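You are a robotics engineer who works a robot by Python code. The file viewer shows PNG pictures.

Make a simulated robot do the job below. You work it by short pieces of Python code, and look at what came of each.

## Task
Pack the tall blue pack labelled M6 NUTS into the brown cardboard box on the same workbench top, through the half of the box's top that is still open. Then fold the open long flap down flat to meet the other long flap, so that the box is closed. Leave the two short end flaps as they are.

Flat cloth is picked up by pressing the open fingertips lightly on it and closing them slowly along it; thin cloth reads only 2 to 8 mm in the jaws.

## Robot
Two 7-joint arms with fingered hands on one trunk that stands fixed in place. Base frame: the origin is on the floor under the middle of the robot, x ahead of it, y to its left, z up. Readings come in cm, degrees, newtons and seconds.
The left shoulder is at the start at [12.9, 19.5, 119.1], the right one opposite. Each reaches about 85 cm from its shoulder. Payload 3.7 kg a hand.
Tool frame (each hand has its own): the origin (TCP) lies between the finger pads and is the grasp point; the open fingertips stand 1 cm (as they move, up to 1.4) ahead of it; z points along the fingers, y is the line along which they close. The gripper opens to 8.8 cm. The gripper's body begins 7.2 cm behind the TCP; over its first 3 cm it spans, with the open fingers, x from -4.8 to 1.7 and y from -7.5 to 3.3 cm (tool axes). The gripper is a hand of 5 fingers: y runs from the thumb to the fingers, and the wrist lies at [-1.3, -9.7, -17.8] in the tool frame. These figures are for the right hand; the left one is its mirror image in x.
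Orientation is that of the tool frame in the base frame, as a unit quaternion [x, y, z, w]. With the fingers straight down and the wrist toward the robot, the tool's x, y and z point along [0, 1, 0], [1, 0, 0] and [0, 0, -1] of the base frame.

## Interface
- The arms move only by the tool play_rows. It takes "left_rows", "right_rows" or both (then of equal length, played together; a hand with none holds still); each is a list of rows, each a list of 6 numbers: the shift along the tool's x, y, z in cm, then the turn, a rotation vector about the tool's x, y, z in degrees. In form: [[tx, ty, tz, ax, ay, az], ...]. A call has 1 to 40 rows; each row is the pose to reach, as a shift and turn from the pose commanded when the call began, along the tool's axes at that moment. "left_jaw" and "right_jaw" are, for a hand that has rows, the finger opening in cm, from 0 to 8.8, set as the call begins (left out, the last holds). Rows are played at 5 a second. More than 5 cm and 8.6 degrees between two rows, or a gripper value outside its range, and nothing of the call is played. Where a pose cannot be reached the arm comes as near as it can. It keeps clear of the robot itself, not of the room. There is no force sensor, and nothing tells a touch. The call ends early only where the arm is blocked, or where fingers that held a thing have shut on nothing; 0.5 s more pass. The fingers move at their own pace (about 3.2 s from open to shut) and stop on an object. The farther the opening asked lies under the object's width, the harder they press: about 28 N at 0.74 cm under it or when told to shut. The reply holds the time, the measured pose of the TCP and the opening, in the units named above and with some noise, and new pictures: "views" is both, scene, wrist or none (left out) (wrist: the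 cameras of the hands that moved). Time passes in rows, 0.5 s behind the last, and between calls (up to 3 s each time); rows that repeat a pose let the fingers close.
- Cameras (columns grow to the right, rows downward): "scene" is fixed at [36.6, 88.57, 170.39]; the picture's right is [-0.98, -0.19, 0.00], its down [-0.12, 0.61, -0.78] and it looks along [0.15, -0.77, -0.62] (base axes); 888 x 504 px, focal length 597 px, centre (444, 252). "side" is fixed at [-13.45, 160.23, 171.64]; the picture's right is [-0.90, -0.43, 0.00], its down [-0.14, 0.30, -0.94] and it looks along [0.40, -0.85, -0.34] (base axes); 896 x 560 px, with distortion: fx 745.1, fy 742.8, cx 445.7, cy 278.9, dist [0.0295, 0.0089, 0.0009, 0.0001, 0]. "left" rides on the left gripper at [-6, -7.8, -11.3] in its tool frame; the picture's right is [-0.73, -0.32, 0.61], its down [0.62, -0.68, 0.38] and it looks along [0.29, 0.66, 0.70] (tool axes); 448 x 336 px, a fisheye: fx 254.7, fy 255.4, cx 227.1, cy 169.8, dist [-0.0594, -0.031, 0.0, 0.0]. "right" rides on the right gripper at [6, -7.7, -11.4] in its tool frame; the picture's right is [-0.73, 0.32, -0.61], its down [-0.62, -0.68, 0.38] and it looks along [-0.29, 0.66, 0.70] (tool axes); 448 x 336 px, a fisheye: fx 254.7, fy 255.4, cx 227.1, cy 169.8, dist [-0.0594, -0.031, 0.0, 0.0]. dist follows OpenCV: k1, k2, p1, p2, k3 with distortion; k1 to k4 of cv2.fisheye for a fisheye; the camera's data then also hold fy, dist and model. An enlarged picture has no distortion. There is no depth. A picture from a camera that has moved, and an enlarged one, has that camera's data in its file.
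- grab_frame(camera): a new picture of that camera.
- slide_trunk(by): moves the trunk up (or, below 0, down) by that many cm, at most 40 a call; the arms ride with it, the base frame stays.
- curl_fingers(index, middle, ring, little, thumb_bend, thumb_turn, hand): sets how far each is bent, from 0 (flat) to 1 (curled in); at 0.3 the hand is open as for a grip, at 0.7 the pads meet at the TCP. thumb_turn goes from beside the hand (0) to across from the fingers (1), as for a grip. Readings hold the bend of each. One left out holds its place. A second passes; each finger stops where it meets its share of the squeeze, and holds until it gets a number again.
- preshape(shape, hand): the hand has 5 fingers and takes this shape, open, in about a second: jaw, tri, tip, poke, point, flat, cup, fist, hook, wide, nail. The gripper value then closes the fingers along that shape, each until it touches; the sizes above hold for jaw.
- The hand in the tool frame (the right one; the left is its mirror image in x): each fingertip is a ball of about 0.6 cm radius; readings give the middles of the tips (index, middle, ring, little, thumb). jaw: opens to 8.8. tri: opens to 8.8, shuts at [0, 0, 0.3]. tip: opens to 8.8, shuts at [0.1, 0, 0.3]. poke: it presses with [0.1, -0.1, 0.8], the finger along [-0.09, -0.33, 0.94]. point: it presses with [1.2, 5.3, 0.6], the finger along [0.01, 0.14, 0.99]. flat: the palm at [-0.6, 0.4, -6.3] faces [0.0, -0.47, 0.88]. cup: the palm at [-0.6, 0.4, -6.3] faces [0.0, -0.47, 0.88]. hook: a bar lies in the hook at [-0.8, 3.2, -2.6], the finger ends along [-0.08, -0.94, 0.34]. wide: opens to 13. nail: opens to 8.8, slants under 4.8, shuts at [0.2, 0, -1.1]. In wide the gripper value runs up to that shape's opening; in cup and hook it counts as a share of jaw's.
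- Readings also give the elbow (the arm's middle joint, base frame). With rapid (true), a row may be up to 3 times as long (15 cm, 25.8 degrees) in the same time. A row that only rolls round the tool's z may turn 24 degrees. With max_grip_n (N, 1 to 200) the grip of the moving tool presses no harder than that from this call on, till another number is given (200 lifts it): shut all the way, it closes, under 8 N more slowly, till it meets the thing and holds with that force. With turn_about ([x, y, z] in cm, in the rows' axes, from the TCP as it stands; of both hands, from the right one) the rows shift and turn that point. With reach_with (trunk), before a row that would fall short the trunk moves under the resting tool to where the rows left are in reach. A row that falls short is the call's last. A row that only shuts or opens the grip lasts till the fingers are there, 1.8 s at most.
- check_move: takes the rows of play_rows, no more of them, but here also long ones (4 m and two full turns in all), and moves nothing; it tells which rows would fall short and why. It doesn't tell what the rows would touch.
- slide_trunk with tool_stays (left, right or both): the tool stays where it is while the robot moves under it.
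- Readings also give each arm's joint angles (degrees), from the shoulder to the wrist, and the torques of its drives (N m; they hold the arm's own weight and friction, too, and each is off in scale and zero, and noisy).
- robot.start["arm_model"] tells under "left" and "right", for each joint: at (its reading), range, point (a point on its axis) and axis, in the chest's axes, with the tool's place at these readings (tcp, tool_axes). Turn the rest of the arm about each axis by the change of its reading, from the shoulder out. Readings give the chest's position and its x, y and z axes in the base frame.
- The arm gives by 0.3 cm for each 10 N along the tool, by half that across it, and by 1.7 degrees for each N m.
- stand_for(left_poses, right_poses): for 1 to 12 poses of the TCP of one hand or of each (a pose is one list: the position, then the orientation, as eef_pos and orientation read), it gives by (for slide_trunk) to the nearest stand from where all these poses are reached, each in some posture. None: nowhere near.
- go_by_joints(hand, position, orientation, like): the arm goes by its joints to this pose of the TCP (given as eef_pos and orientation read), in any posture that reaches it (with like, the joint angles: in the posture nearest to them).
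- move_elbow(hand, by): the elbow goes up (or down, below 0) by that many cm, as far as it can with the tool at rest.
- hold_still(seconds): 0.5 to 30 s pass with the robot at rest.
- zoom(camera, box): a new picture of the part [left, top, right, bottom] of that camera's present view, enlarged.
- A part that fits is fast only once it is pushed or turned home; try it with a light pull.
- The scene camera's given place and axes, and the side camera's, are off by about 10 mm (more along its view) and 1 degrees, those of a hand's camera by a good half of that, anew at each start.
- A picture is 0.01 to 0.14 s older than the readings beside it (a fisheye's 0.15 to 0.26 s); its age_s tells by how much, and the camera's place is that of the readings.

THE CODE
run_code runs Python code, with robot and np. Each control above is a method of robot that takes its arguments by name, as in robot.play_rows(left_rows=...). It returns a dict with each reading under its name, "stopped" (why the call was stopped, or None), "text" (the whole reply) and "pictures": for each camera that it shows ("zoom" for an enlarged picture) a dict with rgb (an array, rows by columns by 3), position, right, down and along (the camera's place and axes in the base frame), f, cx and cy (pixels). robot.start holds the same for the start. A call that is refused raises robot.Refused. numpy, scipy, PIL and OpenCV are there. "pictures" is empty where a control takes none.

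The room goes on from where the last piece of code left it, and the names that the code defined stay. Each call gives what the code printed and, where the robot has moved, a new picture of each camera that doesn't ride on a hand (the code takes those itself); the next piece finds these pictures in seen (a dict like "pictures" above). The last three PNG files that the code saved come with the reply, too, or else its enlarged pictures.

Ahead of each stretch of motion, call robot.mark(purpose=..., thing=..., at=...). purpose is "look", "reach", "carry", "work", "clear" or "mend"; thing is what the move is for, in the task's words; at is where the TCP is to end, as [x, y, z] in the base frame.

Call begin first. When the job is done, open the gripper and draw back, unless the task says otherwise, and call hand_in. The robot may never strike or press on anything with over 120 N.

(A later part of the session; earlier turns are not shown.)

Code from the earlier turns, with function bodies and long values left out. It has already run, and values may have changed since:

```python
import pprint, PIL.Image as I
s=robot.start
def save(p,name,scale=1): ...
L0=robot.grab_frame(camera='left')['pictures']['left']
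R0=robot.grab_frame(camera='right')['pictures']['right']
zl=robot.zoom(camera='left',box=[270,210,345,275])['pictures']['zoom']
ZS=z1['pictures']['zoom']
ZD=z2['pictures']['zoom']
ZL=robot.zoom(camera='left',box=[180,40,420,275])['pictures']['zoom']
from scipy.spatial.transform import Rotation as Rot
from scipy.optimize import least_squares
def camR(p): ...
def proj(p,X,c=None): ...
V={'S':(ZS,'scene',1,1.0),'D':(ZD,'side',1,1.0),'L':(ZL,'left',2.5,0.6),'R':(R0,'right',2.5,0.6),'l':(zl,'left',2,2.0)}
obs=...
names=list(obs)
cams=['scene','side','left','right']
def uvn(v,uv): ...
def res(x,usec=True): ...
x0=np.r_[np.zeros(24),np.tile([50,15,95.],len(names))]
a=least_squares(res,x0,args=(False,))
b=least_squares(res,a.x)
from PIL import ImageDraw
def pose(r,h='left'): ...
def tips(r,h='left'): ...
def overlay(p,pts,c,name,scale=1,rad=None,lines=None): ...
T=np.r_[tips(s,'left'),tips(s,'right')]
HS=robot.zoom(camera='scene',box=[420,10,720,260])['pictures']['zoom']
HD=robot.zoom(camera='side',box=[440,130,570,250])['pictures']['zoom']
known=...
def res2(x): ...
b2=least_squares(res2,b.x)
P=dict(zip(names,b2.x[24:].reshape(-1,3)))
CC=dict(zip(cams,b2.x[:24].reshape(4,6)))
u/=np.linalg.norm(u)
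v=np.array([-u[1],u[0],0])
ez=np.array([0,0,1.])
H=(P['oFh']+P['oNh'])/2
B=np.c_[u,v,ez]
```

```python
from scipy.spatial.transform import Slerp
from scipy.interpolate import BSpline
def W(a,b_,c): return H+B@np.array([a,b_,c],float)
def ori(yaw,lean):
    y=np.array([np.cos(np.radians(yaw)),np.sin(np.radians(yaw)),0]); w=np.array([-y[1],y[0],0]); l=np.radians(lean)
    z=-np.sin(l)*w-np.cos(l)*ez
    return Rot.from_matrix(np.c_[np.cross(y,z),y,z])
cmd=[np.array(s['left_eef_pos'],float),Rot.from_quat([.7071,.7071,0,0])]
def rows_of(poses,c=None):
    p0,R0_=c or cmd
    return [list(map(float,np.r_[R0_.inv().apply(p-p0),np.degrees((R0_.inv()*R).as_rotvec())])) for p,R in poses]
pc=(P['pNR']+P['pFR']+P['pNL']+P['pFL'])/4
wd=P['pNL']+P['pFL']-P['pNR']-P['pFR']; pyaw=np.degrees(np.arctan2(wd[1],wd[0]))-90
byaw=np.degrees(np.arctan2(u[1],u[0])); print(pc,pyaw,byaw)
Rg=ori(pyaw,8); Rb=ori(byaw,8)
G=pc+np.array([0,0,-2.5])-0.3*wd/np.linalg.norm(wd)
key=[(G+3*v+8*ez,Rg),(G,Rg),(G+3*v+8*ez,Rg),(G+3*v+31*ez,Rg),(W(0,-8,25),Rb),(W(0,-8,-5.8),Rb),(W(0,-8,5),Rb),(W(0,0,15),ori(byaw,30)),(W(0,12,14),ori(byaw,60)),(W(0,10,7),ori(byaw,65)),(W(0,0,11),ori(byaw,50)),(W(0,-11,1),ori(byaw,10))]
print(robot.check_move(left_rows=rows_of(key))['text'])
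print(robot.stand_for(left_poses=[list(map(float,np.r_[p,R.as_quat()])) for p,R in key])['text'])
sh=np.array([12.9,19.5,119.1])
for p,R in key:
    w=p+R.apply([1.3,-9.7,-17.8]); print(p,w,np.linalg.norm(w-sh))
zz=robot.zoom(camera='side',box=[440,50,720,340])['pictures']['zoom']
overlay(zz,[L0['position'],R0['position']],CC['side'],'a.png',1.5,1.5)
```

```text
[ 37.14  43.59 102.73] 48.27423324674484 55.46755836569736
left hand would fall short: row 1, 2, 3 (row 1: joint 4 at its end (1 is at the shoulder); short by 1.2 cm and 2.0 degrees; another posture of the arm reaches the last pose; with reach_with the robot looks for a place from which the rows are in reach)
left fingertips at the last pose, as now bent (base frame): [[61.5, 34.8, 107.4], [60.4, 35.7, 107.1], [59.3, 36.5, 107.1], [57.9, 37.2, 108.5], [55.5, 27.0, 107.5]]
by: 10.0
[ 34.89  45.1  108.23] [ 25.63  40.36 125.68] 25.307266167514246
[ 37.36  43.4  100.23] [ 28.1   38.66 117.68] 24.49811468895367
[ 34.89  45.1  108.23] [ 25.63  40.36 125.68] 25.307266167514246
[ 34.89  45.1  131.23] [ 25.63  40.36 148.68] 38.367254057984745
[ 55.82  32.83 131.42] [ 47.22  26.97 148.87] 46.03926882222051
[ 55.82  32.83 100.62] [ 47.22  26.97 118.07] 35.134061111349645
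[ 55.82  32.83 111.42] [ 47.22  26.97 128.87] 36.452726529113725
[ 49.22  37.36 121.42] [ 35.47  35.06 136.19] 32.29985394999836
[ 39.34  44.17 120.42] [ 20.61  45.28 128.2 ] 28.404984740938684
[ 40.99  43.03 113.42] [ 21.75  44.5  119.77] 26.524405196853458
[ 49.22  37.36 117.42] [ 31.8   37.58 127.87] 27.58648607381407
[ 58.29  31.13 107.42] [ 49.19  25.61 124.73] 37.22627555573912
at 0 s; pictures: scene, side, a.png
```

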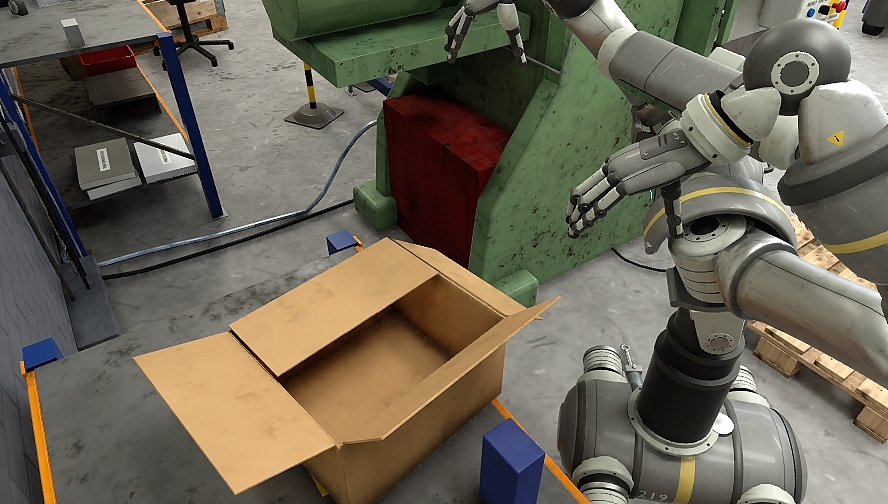

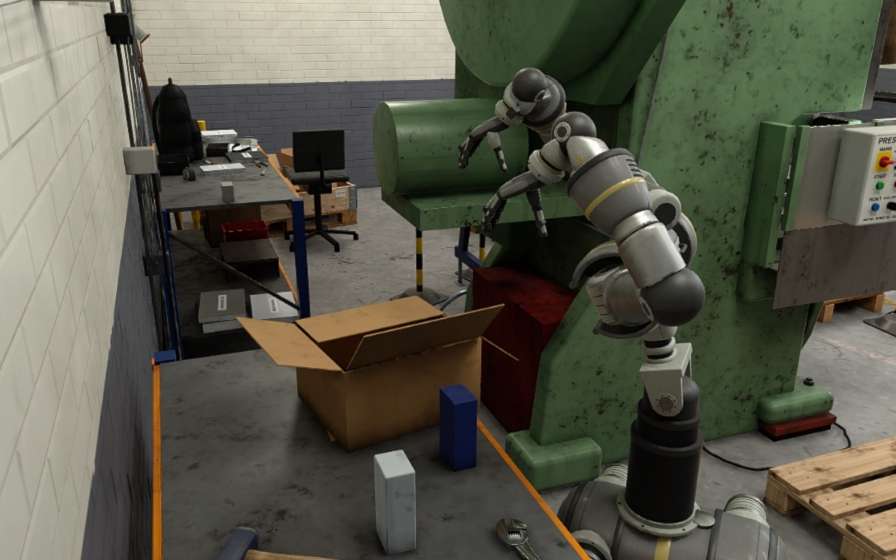

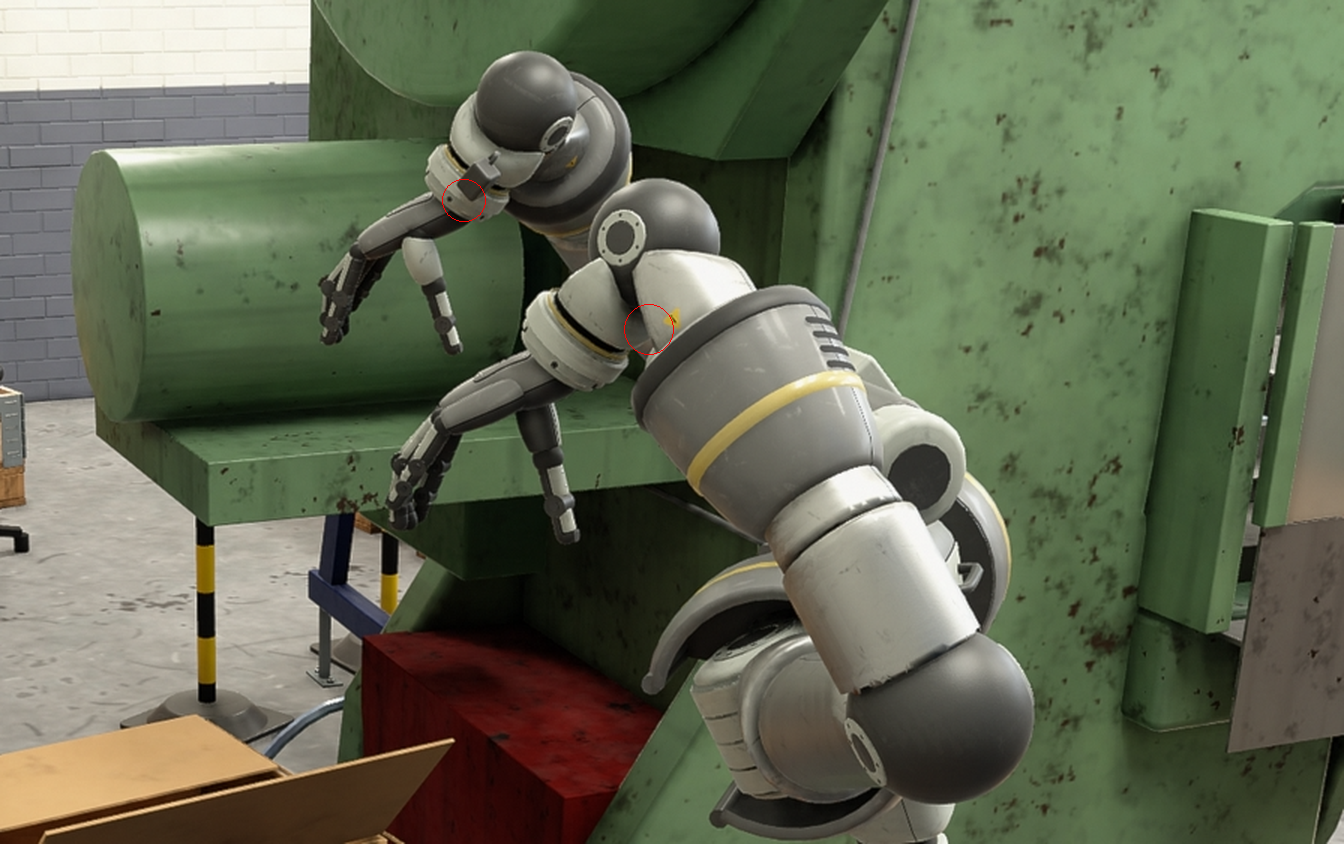

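```python
robot.mark(purpose='reach',thing='tall blue pack labelled M6 NUTS',at=[float(x) for x in G])
r=robot.slide_trunk(by=18,tool_stays='left'); print(r['text'])
```

```text
time_s: 3.1
left_eef_pos: [28.64, 37.54, 134.85]
left_orientation: [0.707, 0.707, -0.001, 0.0]
left_finger_gap: 8.77
left_shape: jaw
left_bend: [0.3, 0.3, 0.3, 0.3, 0.3, 0.97]
left_fingertips: [[-0.53, 4.92, 0.22], [0.9, 4.98, 0.33], [2.3, 4.98, 0.0], [3.54, 4.88, -1.6], [0.0, -4.98, 0.09]]
left_joint angles: [75.1, 119.3, -44.8, 138.8, 103.5, -71.4, 26.9]
left_joint torques: [-0.64, 2.34, 6.63, -2.77, -0.35, 0.32, 0.01]
left_elbow: [-8.5, 49.69, 143.35]
right_eef_pos: [47.57, 7.27, 157.35]
right_orientation: [0.707, 0.707, 0.0, 0.0]
right_finger_gap: 8.76
right_shape: jaw
right_bend: [0.3, 0.3, 0.3, 0.3, 0.3, 0.97]
right_fingertips: [[0.57, 4.92, 0.2], [-0.91, 4.93, 0.3], [-2.3, 4.98, 0.05], [-3.68, 4.78, -1.61], [0.03, -4.98, 0.18]]
right_joint angles: [130.4, 5.0, -76.6, 69.2, -91.6, 104.1, -115.6]
right_joint torques: [13.88, 2.57, 4.92, -1.43, -0.47, -0.27, -0.03]
right_elbow: [29.92, -19.23, 160.0]
trunk travel left (down, up): [-39.2, 2.4]
chest position: [2.98, -0.02, 137.65]
chest axes: [[1.0, 0.0, 0.0026], [0.0, 1.0, 0.0], [-0.0026, 0.0, 1.0]]
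at 3 s; pictures: scene, side
```

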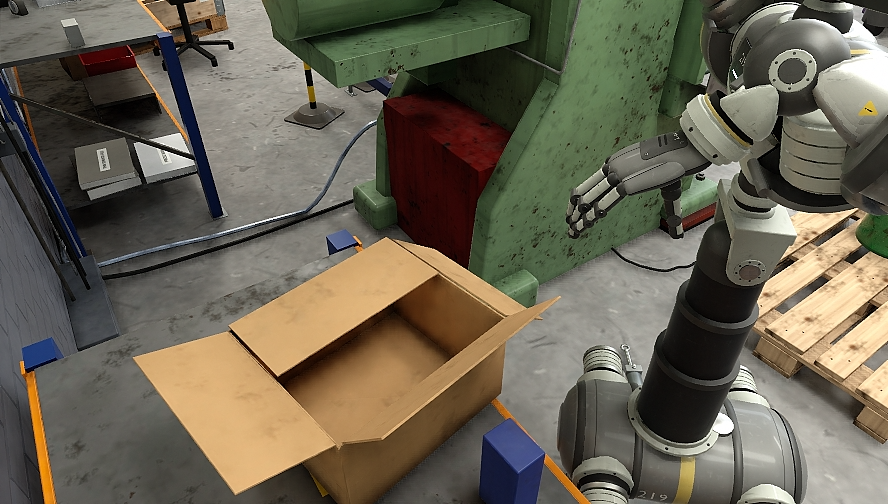

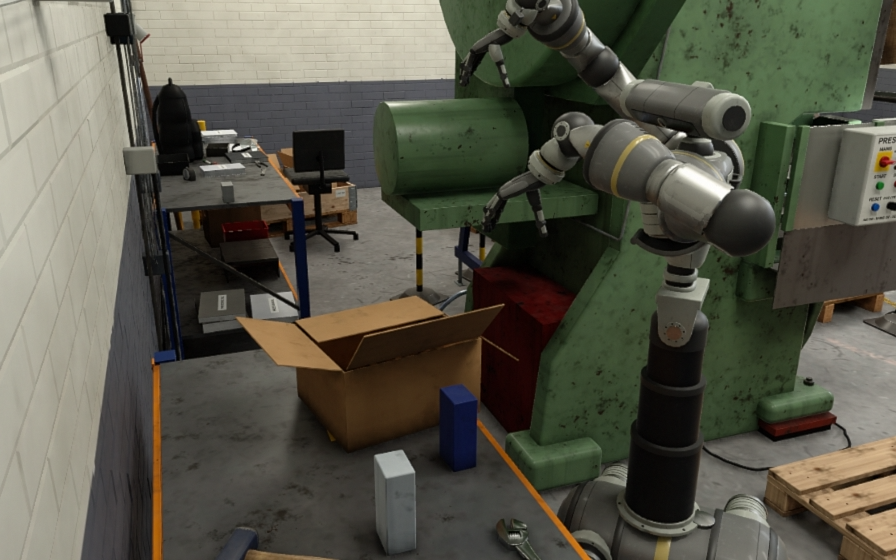

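```python
AM=s['arm_model']['left']
def fk(q,r):
    Rr=np.eye(3);t=np.zeros(3);pts=[]
    for i in range(7):
        p=np.array(AM['point'][i]);ax=np.array(AM['axis'][i]);ax/=np.linalg.norm(ax)
        pts.append(Rr@p+t)
        Ri=Rot.from_rotvec(ax*np.radians(q[i]-AM['at'][i])).as_matrix()
        t=t+Rr@(p-Ri@p);Rr=Rr@Ri
    C=np.array(r['chest axes']).T;c=np.array(r['chest position'])
    return c+C@(Rr@np.array(AM['tcp'])+t),Rot.from_matrix(C@Rr@np.array(AM['tool_axes']).T),np.array([c+C@p for p in pts])
def ik(q,p,R,r):
    q=np.array(q,float)
    def e(q):
        a,b_,_=fk(q,r);return np.r_[p-a,20*(R*b_.inv()).as_rotvec()]
    for _ in range(5):
        e0=e(q);J=np.array([(e0-e(q+.01*np.eye(7)[i]))/.01 for i in range(7)]).T
        q+=np.linalg.pinv(J)@e0
    return q
def smooth(keys,step=3.0,dstep=6.5,ramp=3,ease=(True,True),nmin=4):
    """B-spline through the control poses (ends met, corners rounded), eased in time"""
    Pk=np.array([k[0] for k in keys]);R0_=keys[0][1]
    Rv=np.array([(R0_.inv()*k[1]).as_rotvec() for k in keys]);n=len(keys);d=min(2,n-1)
    kn=np.r_[np.zeros(d),np.linspace(0,1,n-d+1),np.ones(d)]
    sp=BSpline(kn,np.c_[Pk,Rv],d);tt=np.linspace(0,1,600);X=sp(tt);D=np.diff(X,axis=0)
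    c=np.r_[0,np.cumsum(np.maximum(np.linalg.norm(D[:,:3],axis=1)/step,np.degrees(np.linalg.norm(D[:,3:],axis=1))/dstep))]
    N=max(nmin,int(np.ceil(c[-1]+ramp*.5*sum(ease))));i=np.arange(N)+.5
    w=np.ones(N)
    if ease[0]: w=np.minimum(w,i/ramp)
    if ease[1]: w=np.minimum(w,(N-i)/ramp)
    Y=sp(np.interp(np.cumsum(w)/w.sum()*c[-1],c,tt))
    return [(y[:3],R0_*Rot.from_rotvec(y[3:])) for y in Y]
def rectd(X,o,a,la,b_,lb):
    d=X-o;return np.linalg.norm(d-np.clip(d@a,0,la)*a-np.clip(d@b_,0,lb)*b_)
def fd(th): return -np.cos(np.radians(th))*v+np.sin(np.radians(th))*ez
def fn(th): return np.sin(np.radians(th))*v+np.cos(np.radians(th))*ez
def obst(th=130): return {'flap':(W(-15.3,0,0),u,30.6,fd(th),13.5),'shut':(W(-15.3,-27.8,.2),u,30.6,v,13.2),'wall':(W(-15.8,0,0),u,31.6,-ez,18),'near':(W(-15.6,0,0),-v,27.8,-ez,18),'far':(W(15.6,0,0),-v,27.8,-ez,18)}
HANDS={'cam':([-6.3,-8.6,-12.2],2.2),'flange':([1.3,-5.3,-12.1],4.3),'wrist':([1.3,-9.7,-17.8],4),'palm':([1.3,0,-8.5],3.5),'index':([-.5,5,.2],.7),'little':([3.6,4.9,-1.6],.7),'thumb':([0,-5,.1],.7)}
def sim(poses,r,th=130,every=1):
    q=r['left_joint angles']
    for i,(p,R) in enumerate(poses):
        q=ik(q,p,R,r);_,_,pts=fk(q,r);e,w=pts[3],pts[5];ax=(pts[4]-w)/np.linalg.norm(pts[4]-w)
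        S={k:(p+R.apply(c),rad) for k,(c,rad) in HANDS.items()}
        for l,rad in((5,5),(10,6),(14,5.8),(20,4.5),(26,4.5)): S['fore%d'%l]=(w+l*ax,rad)
        ds=sorted((round(float(rectd(c,*o)-rad),1),k,n) for k,(c,rad) in S.items() for n,o in obst(th[i] if np.ndim(th) else th).items())
        if i%every==0 or i==len(poses)-1: print(i,(p-H)@B,np.round(q),np.round(e),ds[:3])
print(fk(r['left_joint angles'],r)[0])
app=smooth([tuple(cmd),(G+3.8*v+31*ez+0.5*u,ori(22,5)),(G+3.8*v+15*ez,Rg),(G+3.2*v+7*ez,Rg)])
sim(app,r)
dn=smooth([app[-1],(G+2.6*v+3*ez,Rg),(G,Rg)],step=1.6)
print(robot.check_move(left_rows=rows_of(app+dn))['text'])
car=smooth([(G,Rg),(G+0.3*v+1.5*ez,Rg),(G+3*v+5*ez,Rg),(G+3.5*v+22*ez,Rg),(G+3*v+32*ez,Rg),(W(-2,-8,26),Rb),(W(-2,-8,15),Rb),(W(-2,-8,-5.8),Rb)])
sim(app+dn+car,r,every=2)
```

```text
[ 28.68  37.58 134.9 ]
0 [-11.06  17.05  28.32] [ 75. 119. -45. 138. 103. -71.  28.] [ -8.  50. 143.] [(17.5, 'index', 'flap'), (19.9, 'little', 'flap'), (21.1, 'thumb', 'flap')]
1 [-9.79 17.04 27.8 ] [ 74. 119. -47. 137. 100. -70.  29.] [ -8.  50. 144.] [(17.1, 'index', 'flap'), (19.5, 'little', 'flap'), (20.6, 'thumb', 'flap')]
2 [-7.75 17.03 26.8 ] [ 72. 119. -49. 136.  96. -68.  33.] [ -8.  50. 144.] [(16.2, 'index', 'flap'), (18.7, 'little', 'flap'), (19.6, 'thumb', 'flap')]
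3 [-5.56 17.02 25.34] [ 70. 118. -52. 134.  91. -66.  38.] [ -7.  50. 144.] [(14.9, 'index', 'flap'), (17.5, 'little', 'flap'), (18.2, 'thumb', 'flap')]
4 [-3.72 17.01 23.54] [ 68. 118. -55. 133.  86. -64.  45.] [ -7.  50. 144.] [(13.3, 'index', 'flap'), (16.2, 'little', 'flap'), (16.5, 'thumb', 'flap')]
5 [-2.34 17.   21.32] [ 67. 117. -58. 132.  80. -62.  53.] [ -6.  50. 144.] [(11.4, 'index', 'flap'), (14.6, 'little', 'flap'), (14.6, 'thumb', 'flap')]
6 [-1.6  16.99 18.68] [ 65. 116. -62. 133.  72. -60.  62.] [ -6.  51. 144.] [(9.4, 'index', 'flap'), (12.5, 'thumb', 'flap'), (13.0, 'little', 'flap')]
7 [-1.53 16.99 15.93] [ 63. 115. -67. 135.  65. -59.  71.] [ -5.  51. 144.] [(7.6, 'index', 'flap'), (10.6, 'thumb', 'flap'), (11.6, 'little', 'flap')]
8 [-1.6  16.96 13.18] [ 62. 114. -71. 135.  57. -59.  80.] [ -4.  51. 143.] [(6.3, 'index', 'flap'), (9.2, 'thumb', 'flap'), (10.7, 'little', 'flap')]
9 [-1.66 16.9  10.43] [ 61. 112. -76. 136.  50. -59.  88.] [ -3.  51. 143.] [(6.0, 'index', 'flap'), (8.5, 'thumb', 'flap'), (10.0, 'palm', 'flap')]
10 [-1.71 16.8   7.68] [ 60. 109. -80. 135.  44. -59.  94.] [ -2.  52. 142.] [(6.6, 'index', 'flap'), (8.4, 'palm', 'flap'), (8.7, 'thumb', 'flap')]
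11 [-1.74 16.66  4.93] [ 59. 107. -84. 134.  38. -58. 100.] [ -1.  52. 141.] [(6.7, 'cam', 'flap'), (7.3, 'palm', 'flap'), (8.0, 'index', 'flap')]
12 [-1.75 16.52  2.64] [ 58. 104. -87. 132.  33. -57. 104.] [  1.  52. 141.] [(4.7, 'cam', 'flap'), (6.8, 'palm', 'flap'), (7.9, 'flange', 'flap')]
13 [-1.75 16.42  1.27] [ 57. 103. -89. 131.  30. -57. 107.] [  1.  53. 140.] [(3.6, 'cam', 'flap'), (6.7, 'palm', 'flap'), (7.4, 'flange', 'flap')]
14 [-1.75 16.39  0.81] [ 57. 102. -89. 131.  29. -57. 107.] [  2.  53. 140.] [(3.3, 'cam', 'flap'), (6.7, 'palm', 'flap'), (7.2, 'flange', 'flap')]
every row is in reach
left fingertips at the last pose, as now bent (base frame): [[41.0, 46.7, 100.2], [40.1, 47.6, 99.9], [39.0, 48.6, 100.0], [37.7, 49.5, 101.4], [34.1, 39.6, 100.2]]
0 [-11.06  17.05  28.32] [ 75. 119. -45. 138. 103. -71.  28.] [ -8.  50. 143.] [(17.5, 'index', 'flap'), (19.9, 'little', 'flap'), (21.1, 'thumb', 'flap')]
2 [-7.75 17.03 26.8 ] [ 72. 119. -49. 136.  96. -68.  33.] [ -8.  50. 144.] [(16.2, 'index', 'flap'), (18.7, 'little', 'flap'), (19.6, 'thumb', 'flap')]
4 [-3.72 17.01 23.54] [ 68. 118. -55. 133.  86. -64.  45.] [ -7.  50. 144.] [(13.3, 'index', 'flap'), (16.2, 'little', 'flap'), (16.5, 'thumb', 'flap')]
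6 [-1.6  16.99 18.68] [ 65. 116. -62. 133.  72. -60.  62.] [ -6.  51. 144.] [(9.4, 'index', 'flap'), (12.5, 'thumb', 'flap'), (13.0, 'little', 'flap')]
8 [-1.6  16.96 13.18] [ 62. 114. -71. 135.  57. -59.  80.] [ -4.  51. 143.] [(6.3, 'index', 'flap'), (9.2, 'thumb', 'flap'), (10.7, 'little', 'flap')]
10 [-1.71 16.8   7.68] [ 60. 109. -80. 135.  44. -59.  94.] [ -2.  52. 142.] [(6.6, 'index', 'flap'), (8.4, 'palm', 'flap'), (8.7, 'thumb', 'flap')]
12 [-1.75 16.52  2.64] [ 58. 104. -87. 132.  33. -57. 104.] [  1.  52. 141.] [(4.7, 'cam', 'flap'), (6.8, 'palm', 'flap'), (7.9, 'flange', 'flap')]
14 [-1.75 16.39  0.81] [ 57. 102. -89. 131.  29. -57. 107.] [  2.  53. 140.] [(3.3, 'cam', 'flap'), (6.7, 'palm', 'flap'), (7.2, 'flange', 'flap')]
16 [-1.75 16.2  -0.22] [ 56. 101. -91. 130.  27. -56. 109.] [  2.  53. 139.] [(2.5, 'cam', 'flap'), (6.7, 'palm', 'flap'), (6.9, 'flange', 'flap')]
18 [-1.75 15.3  -2.92] [ 55.  97. -93. 127.  23. -56. 113.] [  4.  53. 138.] [(1.0, 'cam', 'flap'), (6.0, 'flange', 'flap'), (6.9, 'palm', 'flap')]
20 [-1.75 13.84 -5.38] [ 54.  92. -94. 124.  20. -57. 116.] [  7.  53. 136.] [(0.9, 'cam', 'flap'), (5.3, 'flange', 'flap'), (6.3, 'wrist', 'flap')]
22 [-1.75 13.19 -6.19] [ 54.  90. -95. 123.  20. -57. 117.] [  7.  53. 136.] [(0.9, 'cam', 'flap'), (5.1, 'flange', 'flap'), (5.5, 'wrist', 'flap')]
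24 [-1.75 13.9  -4.35] [ 55.  93. -94. 125.  22. -58. 115.] [  6.  53. 137.] [(0.3, 'cam', 'flap'), (5.0, 'flange', 'flap'), (6.5, 'palm', 'flap')]
26 [-1.75 15.93  0.61] [ 57. 101. -90. 131.  29. -57. 107.] [  2.  53. 140.] [(2.8, 'cam', 'flap'), (6.3, 'palm', 'flap'), (6.8, 'flange', 'flap')]
28 [-1.75 16.41  6.53] [ 61. 107. -82. 135.  41. -61.  98.] [ -1.  52. 141.] [(7.0, 'index', 'flap'), (7.6, 'palm', 'flap'), (7.9, 'cam', 'flap')]
30 [-1.75 16.55 12.46] [ 64. 111. -73. 137.  53. -66.  90.] [ -3.  52. 142.] [(6.3, 'index', 'flap'), (8.0, 'thumb', 'flap'), (10.8, 'little', 'flap')]
32 [-1.75 16.53 18.4 ] [ 68. 111. -63. 136.  65. -73.  83.] [ -3.  51. 143.] [(9.7, 'index', 'flap'), (10.9, 'thumb', 'flap'), (13.6, 'little', 'flap')]
34 [-1.77 14.74 23.76] [ 70. 105. -52. 133.  72. -85.  80.] [ -1.  52. 142.] [(13.5, 'index', 'flap'), (14.2, 'thumb', 'flap'), (16.5, 'little', 'flap')]
36 [-1.83  9.15 25.58] [  69.   89.  -45.  128.   67. -100.   85.] [  8.  53. 139.] [(14.4, 'index', 'flap'), (14.5, 'thumb', 'flap'), (16.1, 'little', 'flap')]
38 [-1.89  3.23 25.9 ] [  72.   74.  -46.  122.   60. -110.   87.] [ 16.  51. 136.] [(15.6, 'thumb', 'flap'), (16.0, 'index', 'flap'), (16.1, 'little', 'flap')]
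40 [-1.95 -2.67 25.34] [  74.   62.  -49.  115.   53. -114.   89.] [ 22.  48. 135.] [(17.1, 'little', 'flap'), (18.0, 'thumb', 'flap'), (18.4, 'index', 'flap')]
42 [-2.   -7.59 22.35] [  73.   55.  -53.  109.   47. -113.   91.] [ 26.  45. 133.] [(16.6, 'fore26', 'flap'), (17.1, 'fore20', 'flap'), (17.4, 'little', 'flap')]
44 [-2.   -8.   16.47] [  67.   56.  -56.  110.   43. -107.   95.] [ 25.  46. 131.] [(13.4, 'fore14', 'flap'), (13.7, 'fore20', 'flap'), (13.8, 'little', 'flap')]
46 [-2.   -8.   10.53] [  61.   56.  -59.  110.   39. -101.   98.] [ 24.  46. 129.] [(9.1, 'fore14', 'flap'), (10.0, 'fore10', 'flap'), (10.0, 'little', 'flap')]
48 [-2.   -8.    4.59] [ 55.  56. -61. 108.  34. -94. 102.] [ 23.  46. 127.] [(4.8, 'fore14', 'flap'), (5.4, 'fore10', 'flap'), (6.2, 'little', 'flap')]
50 [-2.   -8.   -1.35] [ 50.  54. -64. 104.  29. -88. 104.] [ 22.  45. 125.] [(0.6, 'fore14', 'flap'), (0.9, 'fore10', 'flap'), (3.5, 'little', 'flap')]
52 [-2.  -8.  -5.3] [ 47.  53. -66. 100.  26. -84. 106.] [ 22.  44. 123.] [(-2.3, 'fore14', 'flap'), (-1.7, 'fore10', 'flap'), (2.7, 'fore5', 'flap')]
53 [-2.  -8.  -5.8] [ 47.  52. -66. 100.  26. -83. 106.] [ 22.  44. 123.] [(-2.6, 'fore14', 'flap'), (-1.9, 'fore10', 'flap'), (2.4, 'fore5', 'flap')]
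at 3 s; pictures: scene, side
```

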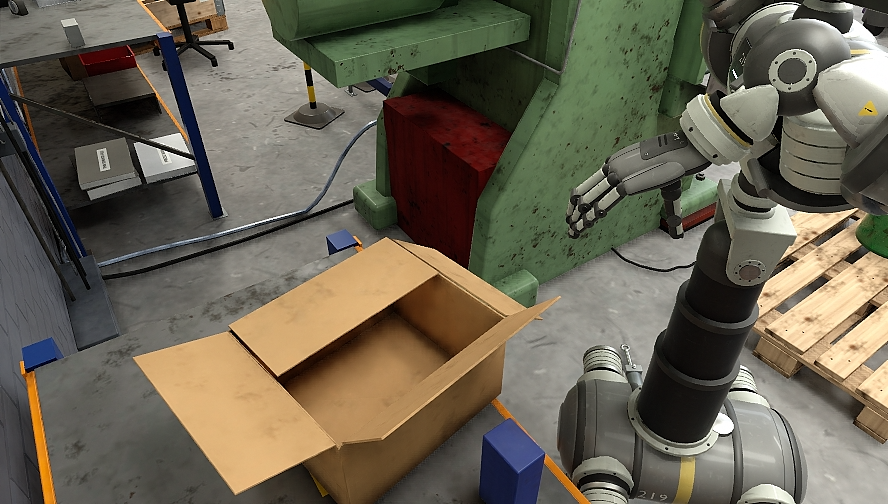

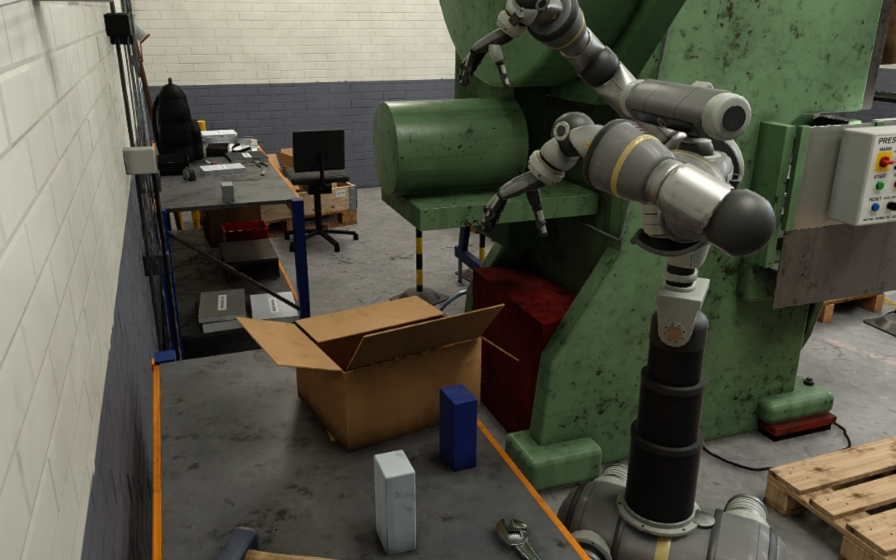

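```python
def ike(q,p,R,r,ezz):
    def e(q):
        a,b_,pts=fk(q,r);return np.r_[p-a,20*(R*b_.inv()).as_rotvec(),.3*(pts[3][2]-ezz)]
    return least_squares(e,np.array(q,float)).x
for lean in (12,15):
  for uu in (-2,-6):
    for ezz in (128,134,140):
        p,R=W(uu,-8.5,-5.8),ori(byaw,lean)
        q=ike([47,52,-66,100,26,-83,106],p,R,r,ezz)
        print(lean,uu,ezz,end=' ');sim([(p,R)],{**r,'left_joint angles':q})
wn=wd/np.linalg.norm(wd)
for lean in (12,15):
    Rg=ori(pyaw,lean);G=pc+np.array([0,0,-2.5])-0.3*wn
    sim(smooth([(G+4*wn+6*ez,Rg),(G+2.8*wn+2*ez,Rg),(G,Rg)],step=1.6),{**r,'left_joint angles':[57,102,-89,131,29,-57,107]})
```

```text
12 -2 128 0 [-2.  -8.5 -5.8] [ 63.  56. -89. 100.  30. -75. 119.] [ 24.  45. 128.] [(-1.0, 'fore10', 'flap'), (-0.5, 'fore14', 'flap'), (2.4, 'fore5', 'flap')]
12 -2 134 0 [-2.  -8.5 -5.8] [  84.   53. -118.  100.   37.  -67.  131.] [ 27.  44. 134.] [(1.3, 'fore10', 'flap'), (2.4, 'fore14', 'flap'), (2.4, 'palm', 'flap')]
12 -2 140 0 [-2.  -8.5 -5.8] [ 100.   43. -143.  100.   43.  -57.  145.] [ 30.  41. 140.] [(2.4, 'palm', 'flap'), (2.4, 'palm', 'wall'), (3.0, 'flange', 'flap')]
12 -6 128 0 [-6.  -8.5 -5.8] [ 64.  54. -92. 106.  29. -80. 125.] [ 25.  45. 128.] [(-0.8, 'fore10', 'flap'), (-0.6, 'fore14', 'flap'), (2.4, 'palm', 'flap')]
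12 -6 134 0 [-6.  -8.5 -5.8] [  84.   51. -119.  106.   36.  -72.  137.] [ 28.  44. 134.] [(1.6, 'fore10', 'flap'), (2.4, 'fore14', 'flap'), (2.4, 'palm', 'flap')]
12 -6 140 0 [-6.  -8.5 -5.8] [ 100.   41. -142.  106.   41.  -63.  150.] [ 31.  40. 140.] [(2.4, 'palm', 'flap'), (2.4, 'palm', 'wall'), (2.9, 'flange', 'near')]
15 -2 128 0 [-2.  -8.5 -5.8] [ 62.  57. -88. 102.  28. -73. 121.] [ 23.  46. 128.] [(-1.6, 'fore10', 'flap'), (-0.5, 'fore14', 'flap'), (1.6, 'fore5', 'flap')]
15 -2 134 0 [-2.  -8.5 -5.8] [  84.   54. -118.  102.   34.  -65.  134.] [ 27.  45. 134.] [(0.7, 'fore10', 'flap'), (2.0, 'palm', 'flap'), (2.0, 'palm', 'wall')]
15 -2 140 0 [-2.  -8.5 -5.8] [ 101.   44. -144.  102.   39.  -56.  149.] [ 30.  41. 140.] [(2.0, 'palm', 'flap'), (2.0, 'palm', 'wall'), (2.4, 'flange', 'flap')]
15 -6 128 0 [-6.  -8.5 -5.8] [ 63.  56. -92. 107.  27. -78. 127.] [ 24.  45. 128.] [(-1.5, 'fore10', 'flap'), (-0.7, 'fore14', 'flap'), (1.7, 'fore5', 'flap')]
15 -6 134 0 [-6.  -8.5 -5.8] [  84.   52. -120.  107.   33.  -71.  140.] [ 27.  44. 134.] [(0.9, 'fore10', 'flap'), (2.0, 'palm', 'flap'), (2.0, 'palm', 'wall')]
15 -6 140 0 [-6.  -8.5 -5.8] [ 100.   42. -143.  107.   38.  -62.  154.] [ 31.  40. 140.] [(2.0, 'palm', 'flap'), (2.0, 'palm', 'wall'), (2.4, 'flange', 'flap')]
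0 [-1.26 17.09 -0.44] [ 56. 103. -93. 129.  25. -49. 112.] [  1.  53. 140.] [(4.2, 'cam', 'flap'), (8.2, 'palm', 'flap'), (8.6, 'flange', 'flap')]
1 [-1.29 16.85 -1.13] [ 56. 102. -93. 128.  23. -49. 113.] [  1.  53. 140.] [(3.7, 'cam', 'flap'), (8.2, 'palm', 'flap'), (8.3, 'flange', 'flap')]
2 [-1.35 16.38 -2.26] [ 56. 100. -95. 127.  21. -50. 115.] [  2.  53. 139.] [(3.0, 'cam', 'flap'), (7.9, 'flange', 'flap'), (8.1, 'palm', 'flap')]
3 [-1.44 15.67 -3.54] [ 55.  98. -96. 126.  19. -50. 117.] [  3.  53. 138.] [(2.3, 'cam', 'flap'), (7.4, 'flange', 'flap'), (8.1, 'palm', 'flap')]
4 [-1.55 14.8  -4.72] [ 55.  95. -97. 124.  18. -51. 119.] [  5.  53. 137.] [(1.8, 'cam', 'flap'), (6.8, 'flange', 'flap'), (8.0, 'palm', 'flap')]
5 [-1.66 13.95 -5.58] [ 55.  93. -97. 123.  17. -52. 120.] [  6.  53. 137.] [(1.6, 'cam', 'flap'), (6.3, 'flange', 'flap'), (7.5, 'wrist', 'flap')]
6 [-1.73 13.39 -6.05] [ 55.  92. -97. 123.  16. -53. 121.] [  6.  53. 136.] [(1.5, 'cam', 'flap'), (6.0, 'flange', 'flap'), (6.9, 'wrist', 'flap')]
7 [-1.75 13.19 -6.19] [ 55.  91. -97. 122.  16. -53. 121.] [  7.  53. 136.] [(1.4, 'cam', 'flap'), (5.9, 'flange', 'flap'), (6.7, 'wrist', 'flap')]
0 [-1.26 17.09 -0.44] [ 56. 105. -94. 129.  22. -45. 115.] [  0.  52. 140.] [(4.9, 'cam', 'flap'), (8.7, 'palm', 'flap'), (9.1, 'flange', 'flap')]
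1 [-1.29 16.85 -1.13] [ 56. 103. -95. 128.  21. -46. 116.] [  1.  53. 140.] [(4.4, 'cam', 'flap'), (8.6, 'palm', 'flap'), (8.9, 'flange', 'flap')]
2 [-1.35 16.38 -2.26] [ 56. 101. -96. 127.  19. -46. 118.] [  2.  53. 139.] [(3.7, 'cam', 'flap'), (8.5, 'flange', 'flap'), (8.6, 'palm', 'flap')]
3 [-1.44 15.67 -3.54] [ 56.  99. -97. 126.  17. -47. 121.] [  3.  53. 139.] [(3.0, 'cam', 'flap'), (8.0, 'flange', 'flap'), (8.5, 'palm', 'flap')]
4 [-1.55 14.8  -4.72] [ 56.  96. -98. 124.  15. -48. 123.] [  4.  53. 138.] [(2.4, 'cam', 'flap'), (7.4, 'flange', 'flap'), (8.5, 'palm', 'flap')]
5 [-1.66 13.95 -5.58] [ 56.  94. -99. 123.  14. -49. 124.] [  5.  53. 137.] [(2.1, 'cam', 'flap'), (7.0, 'flange', 'flap'), (8.3, 'palm', 'flap')]
6 [-1.73 13.39 -6.05] [ 55.  93. -99. 122.  14. -49. 125.] [  6.  53. 136.] [(1.9, 'cam', 'flap'), (6.7, 'flange', 'flap'), (7.7, 'wrist', 'flap')]
7 [-1.75 13.19 -6.19] [ 55.  92. -99. 122.  14. -49. 125.] [  6.  53. 136.] [(1.9, 'cam', 'flap'), (6.5, 'flange', 'flap'), (7.5, 'wrist', 'flap')]
at 3 s; pictures: none, as the robot has not moved
```

```python
Rg=ori(pyaw,12);Rb=ori(byaw,12)
def play(poses,**kw):
    global r
    r=robot.play_rows(left_rows=rows_of(poses),**kw)
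    p,R=pose(r)
    err=p-poses[-1][0];ea=np.degrees((R*poses[-1][1].inv()).magnitude())
    if r['stopped'] or np.linalg.norm(err)>1: print('!!',r['text']); cmd[:]=[p,R]
    else: cmd[:]=list(poses[-1])
    print('t',r['time_s'],'pos',p,'box',(p-H)@B,'err',err,round(ea,2),'gap',r['left_finger_gap'],'stopped',r['stopped'])
    for k in('left_joint angles','left_joint torques','left_elbow','left_fingertips','chest position'): print(' ',k,r[k])
    return r
pre=G+4*wn+6*ez
app=smooth([tuple(cmd),(G+4.2*wn+31*ez,ori(22,6)),(G+4.4*wn+15*ez,Rg),(pre,Rg)])
c=robot.check_move(left_rows=rows_of(app))['text'];print(c)
if c.startswith('every'):
    robot.mark(purpose='reach',thing='tall blue pack labelled M6 NUTS',at=[float(x) for x in G])
    play(app)
    L1=robot.grab_frame(camera='left')['pictures']['left']
    overlay(L1,list(P.values()),CC['left'],'a.png',2.5)
```

```text
every row is in reach
left fingertips at the last pose, as now bent (base frame): [[38.1, 49.3, 106.2], [37.1, 50.3, 105.8], [36.0, 51.3, 105.8], [34.7, 52.2, 107.1], [31.1, 42.3, 106.2]]
t 6.5 pos [ 34.38  45.96 106.4 ] box [-1.33 17.1  -0.02] err [ 0.   -0.1   0.18] 0.28 gap 8.77 stopped None
  left_joint angles [60.4, 104.0, -95.7, 129.2, 25.5, -49.7, 110.3]
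  left_joint torques [2.01, 4.71, 7.25, 1.03, -0.62, -0.08, 0.03]
  left_elbow [0.23, 52.44, 139.92]
  left_fingertips [[-0.53, 4.92, 0.22], [0.9, 4.98, 0.33], [2.3, 4.98, 0.0], [3.54, 4.88, -1.6], [0.0, -4.98, 0.09]]
  chest position [2.99, 0.04, 137.69]
at 6 s; pictures: scene, side, a.png
```

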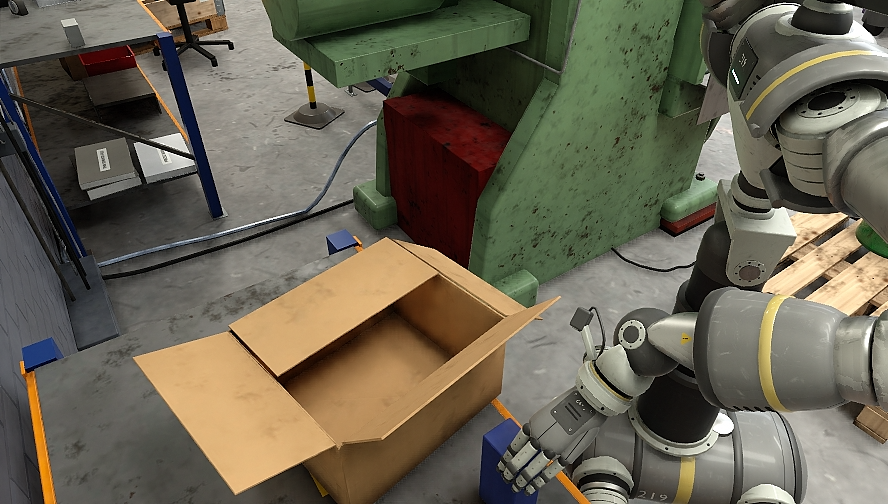

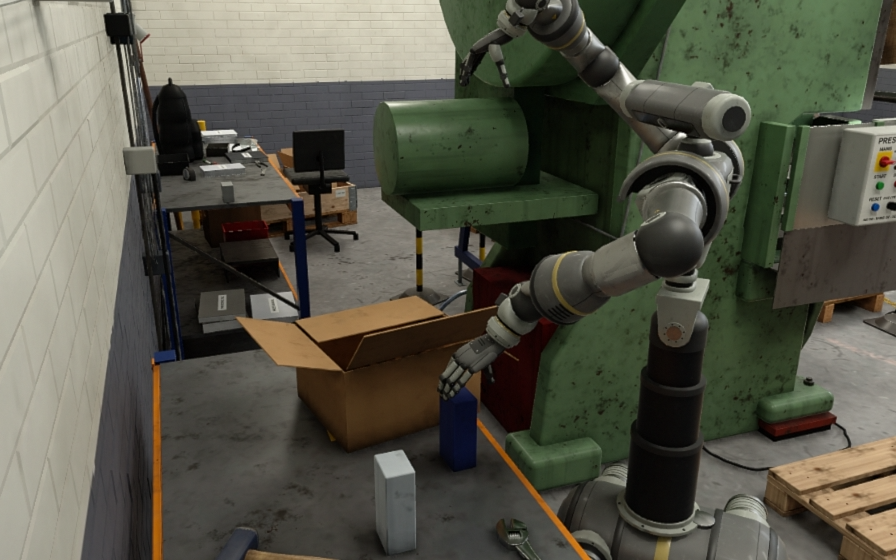

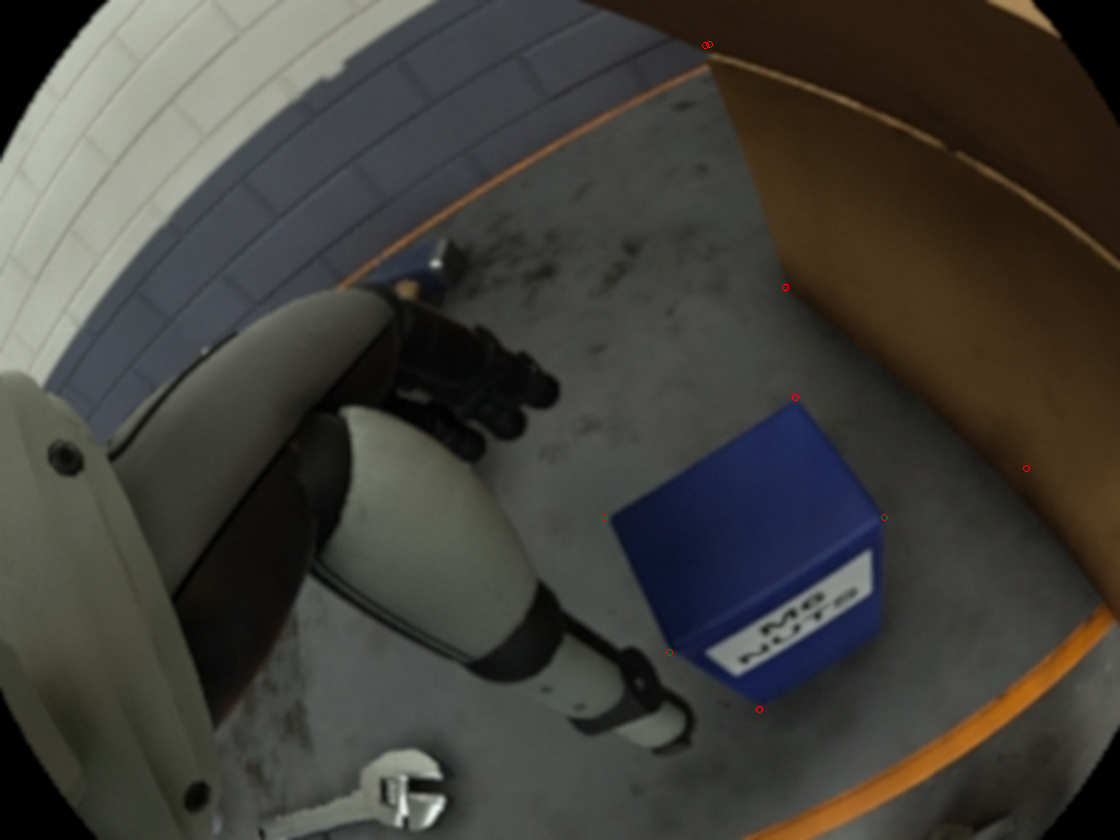

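```python
zz=robot.zoom(camera='scene',box=[480,270,888,504])['pictures']['zoom']
def ovs(p,S,c,name,scale):
    im=I.fromarray(p['rgb']); im=im.resize((int(im.width*scale),int(im.height*scale)),I.LANCZOS); d=ImageDraw.Draw(im)
    for X,rad in S:
        uu=(proj(p,X,c)+.5)*scale-.5; rr=rad*p['f']*scale/np.dot(X-p['position'],p['along'])
        d.ellipse([uu[0]-rr,uu[1]-rr,uu[0]+rr,uu[1]+rr],outline=(255,0,0))
    im.save(name)
def spheres(r):
    p,R=pose(r);pts=fk(r['left_joint angles'],r)[2];w=pts[5];ax=(pts[4]-w)/np.linalg.norm(pts[4]-w)
    return [(p+R.apply(c),rad) for c,rad in HANDS.values()]+[(w+l*ax,rad) for l,rad in((5,5),(10,6),(14,5.8),(20,4.5))]
ovs(zz,spheres(r),CC['scene'],'a.png',1.7)
```

```text
at 6 s; pictures: a.png
```

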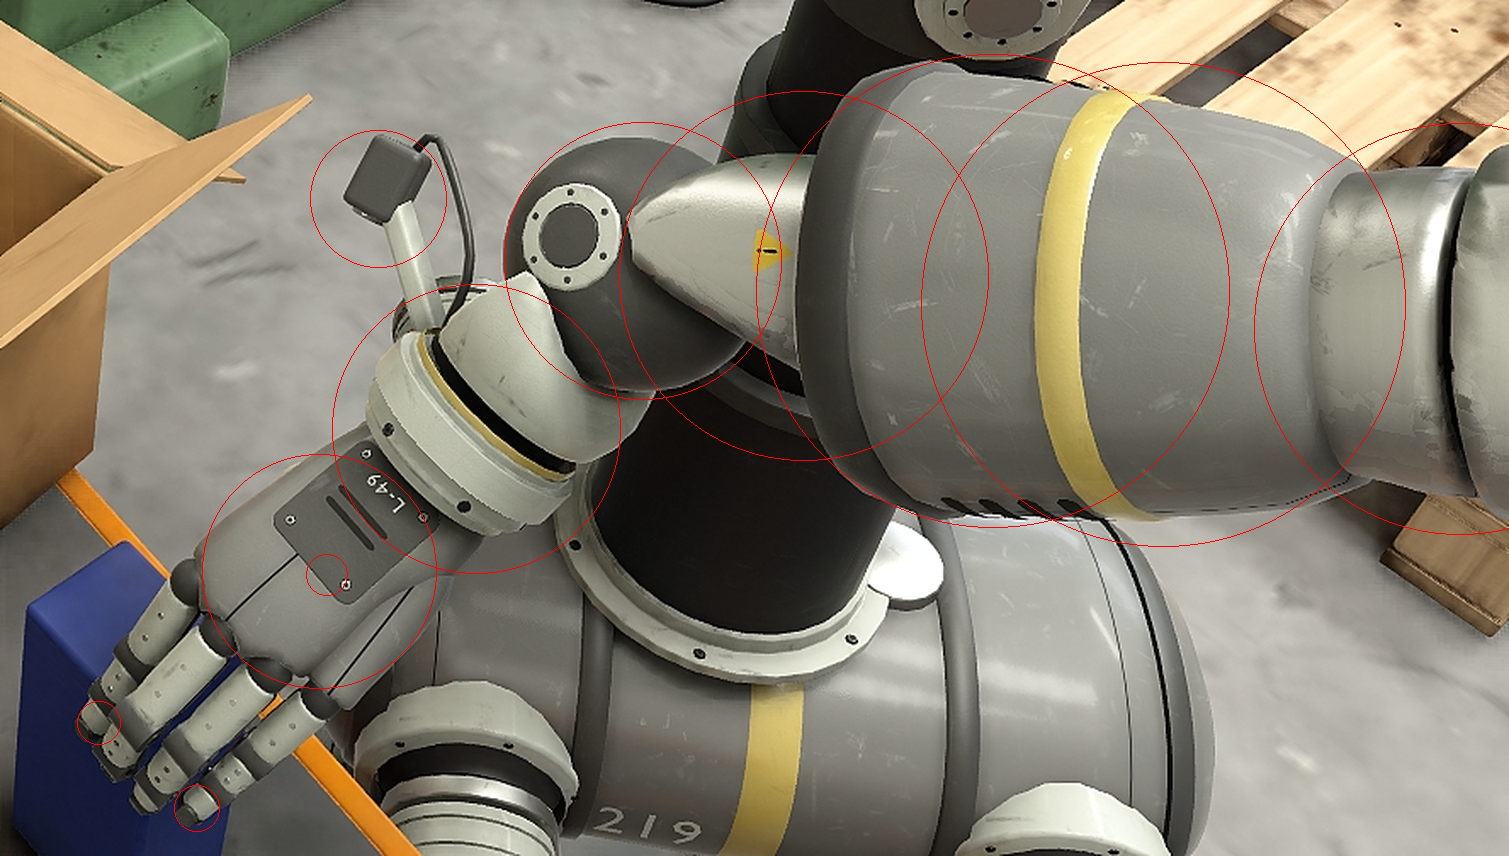

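```python
G=pc+np.array([0,0,-2.5])-0.2*wn
robot.mark(purpose='reach',thing='tall blue pack labelled M6 NUTS',at=[float(x) for x in G])
play(smooth([tuple(cmd),(G+2.8*wn+1.8*ez,Rg),(G,Rg)],step=1.6),left_jaw=7.6)
if not r['stopped']:
    play([tuple(cmd)],left_jaw=0)
L2=robot.grab_frame(camera='left')['pictures']['left']
overlay(L2,list(P.values()),CC['left'],'a.png',2.5)
zz=robot.zoom(camera='side',box=[400,330,560,480])['pictures']['zoom']
overlay(zz,list(P.values()),CC['side'],'b.png',1.5)
```

```text
t 8.3 pos [ 37.23  43.47 100.33] box [-1.77 13.34 -6.09] err [-0.06  0.01  0.1 ] 0.18 gap 7.58 stopped None
  left_joint angles [57.9, 91.4, -100.2, 122.6, 16.4, -52.6, 121.1]
  left_joint torques [4.19, 5.16, 7.32, 1.7, -0.55, -0.14, 0.01]
  left_elbow [6.23, 52.93, 136.16]
  left_fingertips [[-0.55, 4.35, 0.17], [0.94, 4.49, 0.3], [2.31, 4.4, 0.01], [3.62, 4.48, -1.4], [0.04, -4.54, 0.22]]
  chest position [2.99, 0.04, 137.69]
t 10.2 pos [ 37.2   43.48 100.35] box [-1.78 13.37 -6.07] err [-0.09  0.02  0.12] 0.26 gap 3.8 stopped None
  left_joint angles [57.9, 91.5, -100.2, 122.6, 16.3, -52.5, 121.0]
  left_joint torques [4.59, 5.38, 7.25, 2.02, -0.56, 0.0, 0.08]
  left_elbow [6.23, 52.93, 136.16]
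  left_fingertips [[-0.42, 2.77, 0.4], [0.97, 2.82, 0.26], [2.4, 2.78, -0.06], [3.5, 2.69, -0.98], [-0.06, -2.78, 0.29]]
  chest position [2.98, 0.04, 137.69]
at 10 s; pictures: scene, side, a.png, b.png
```

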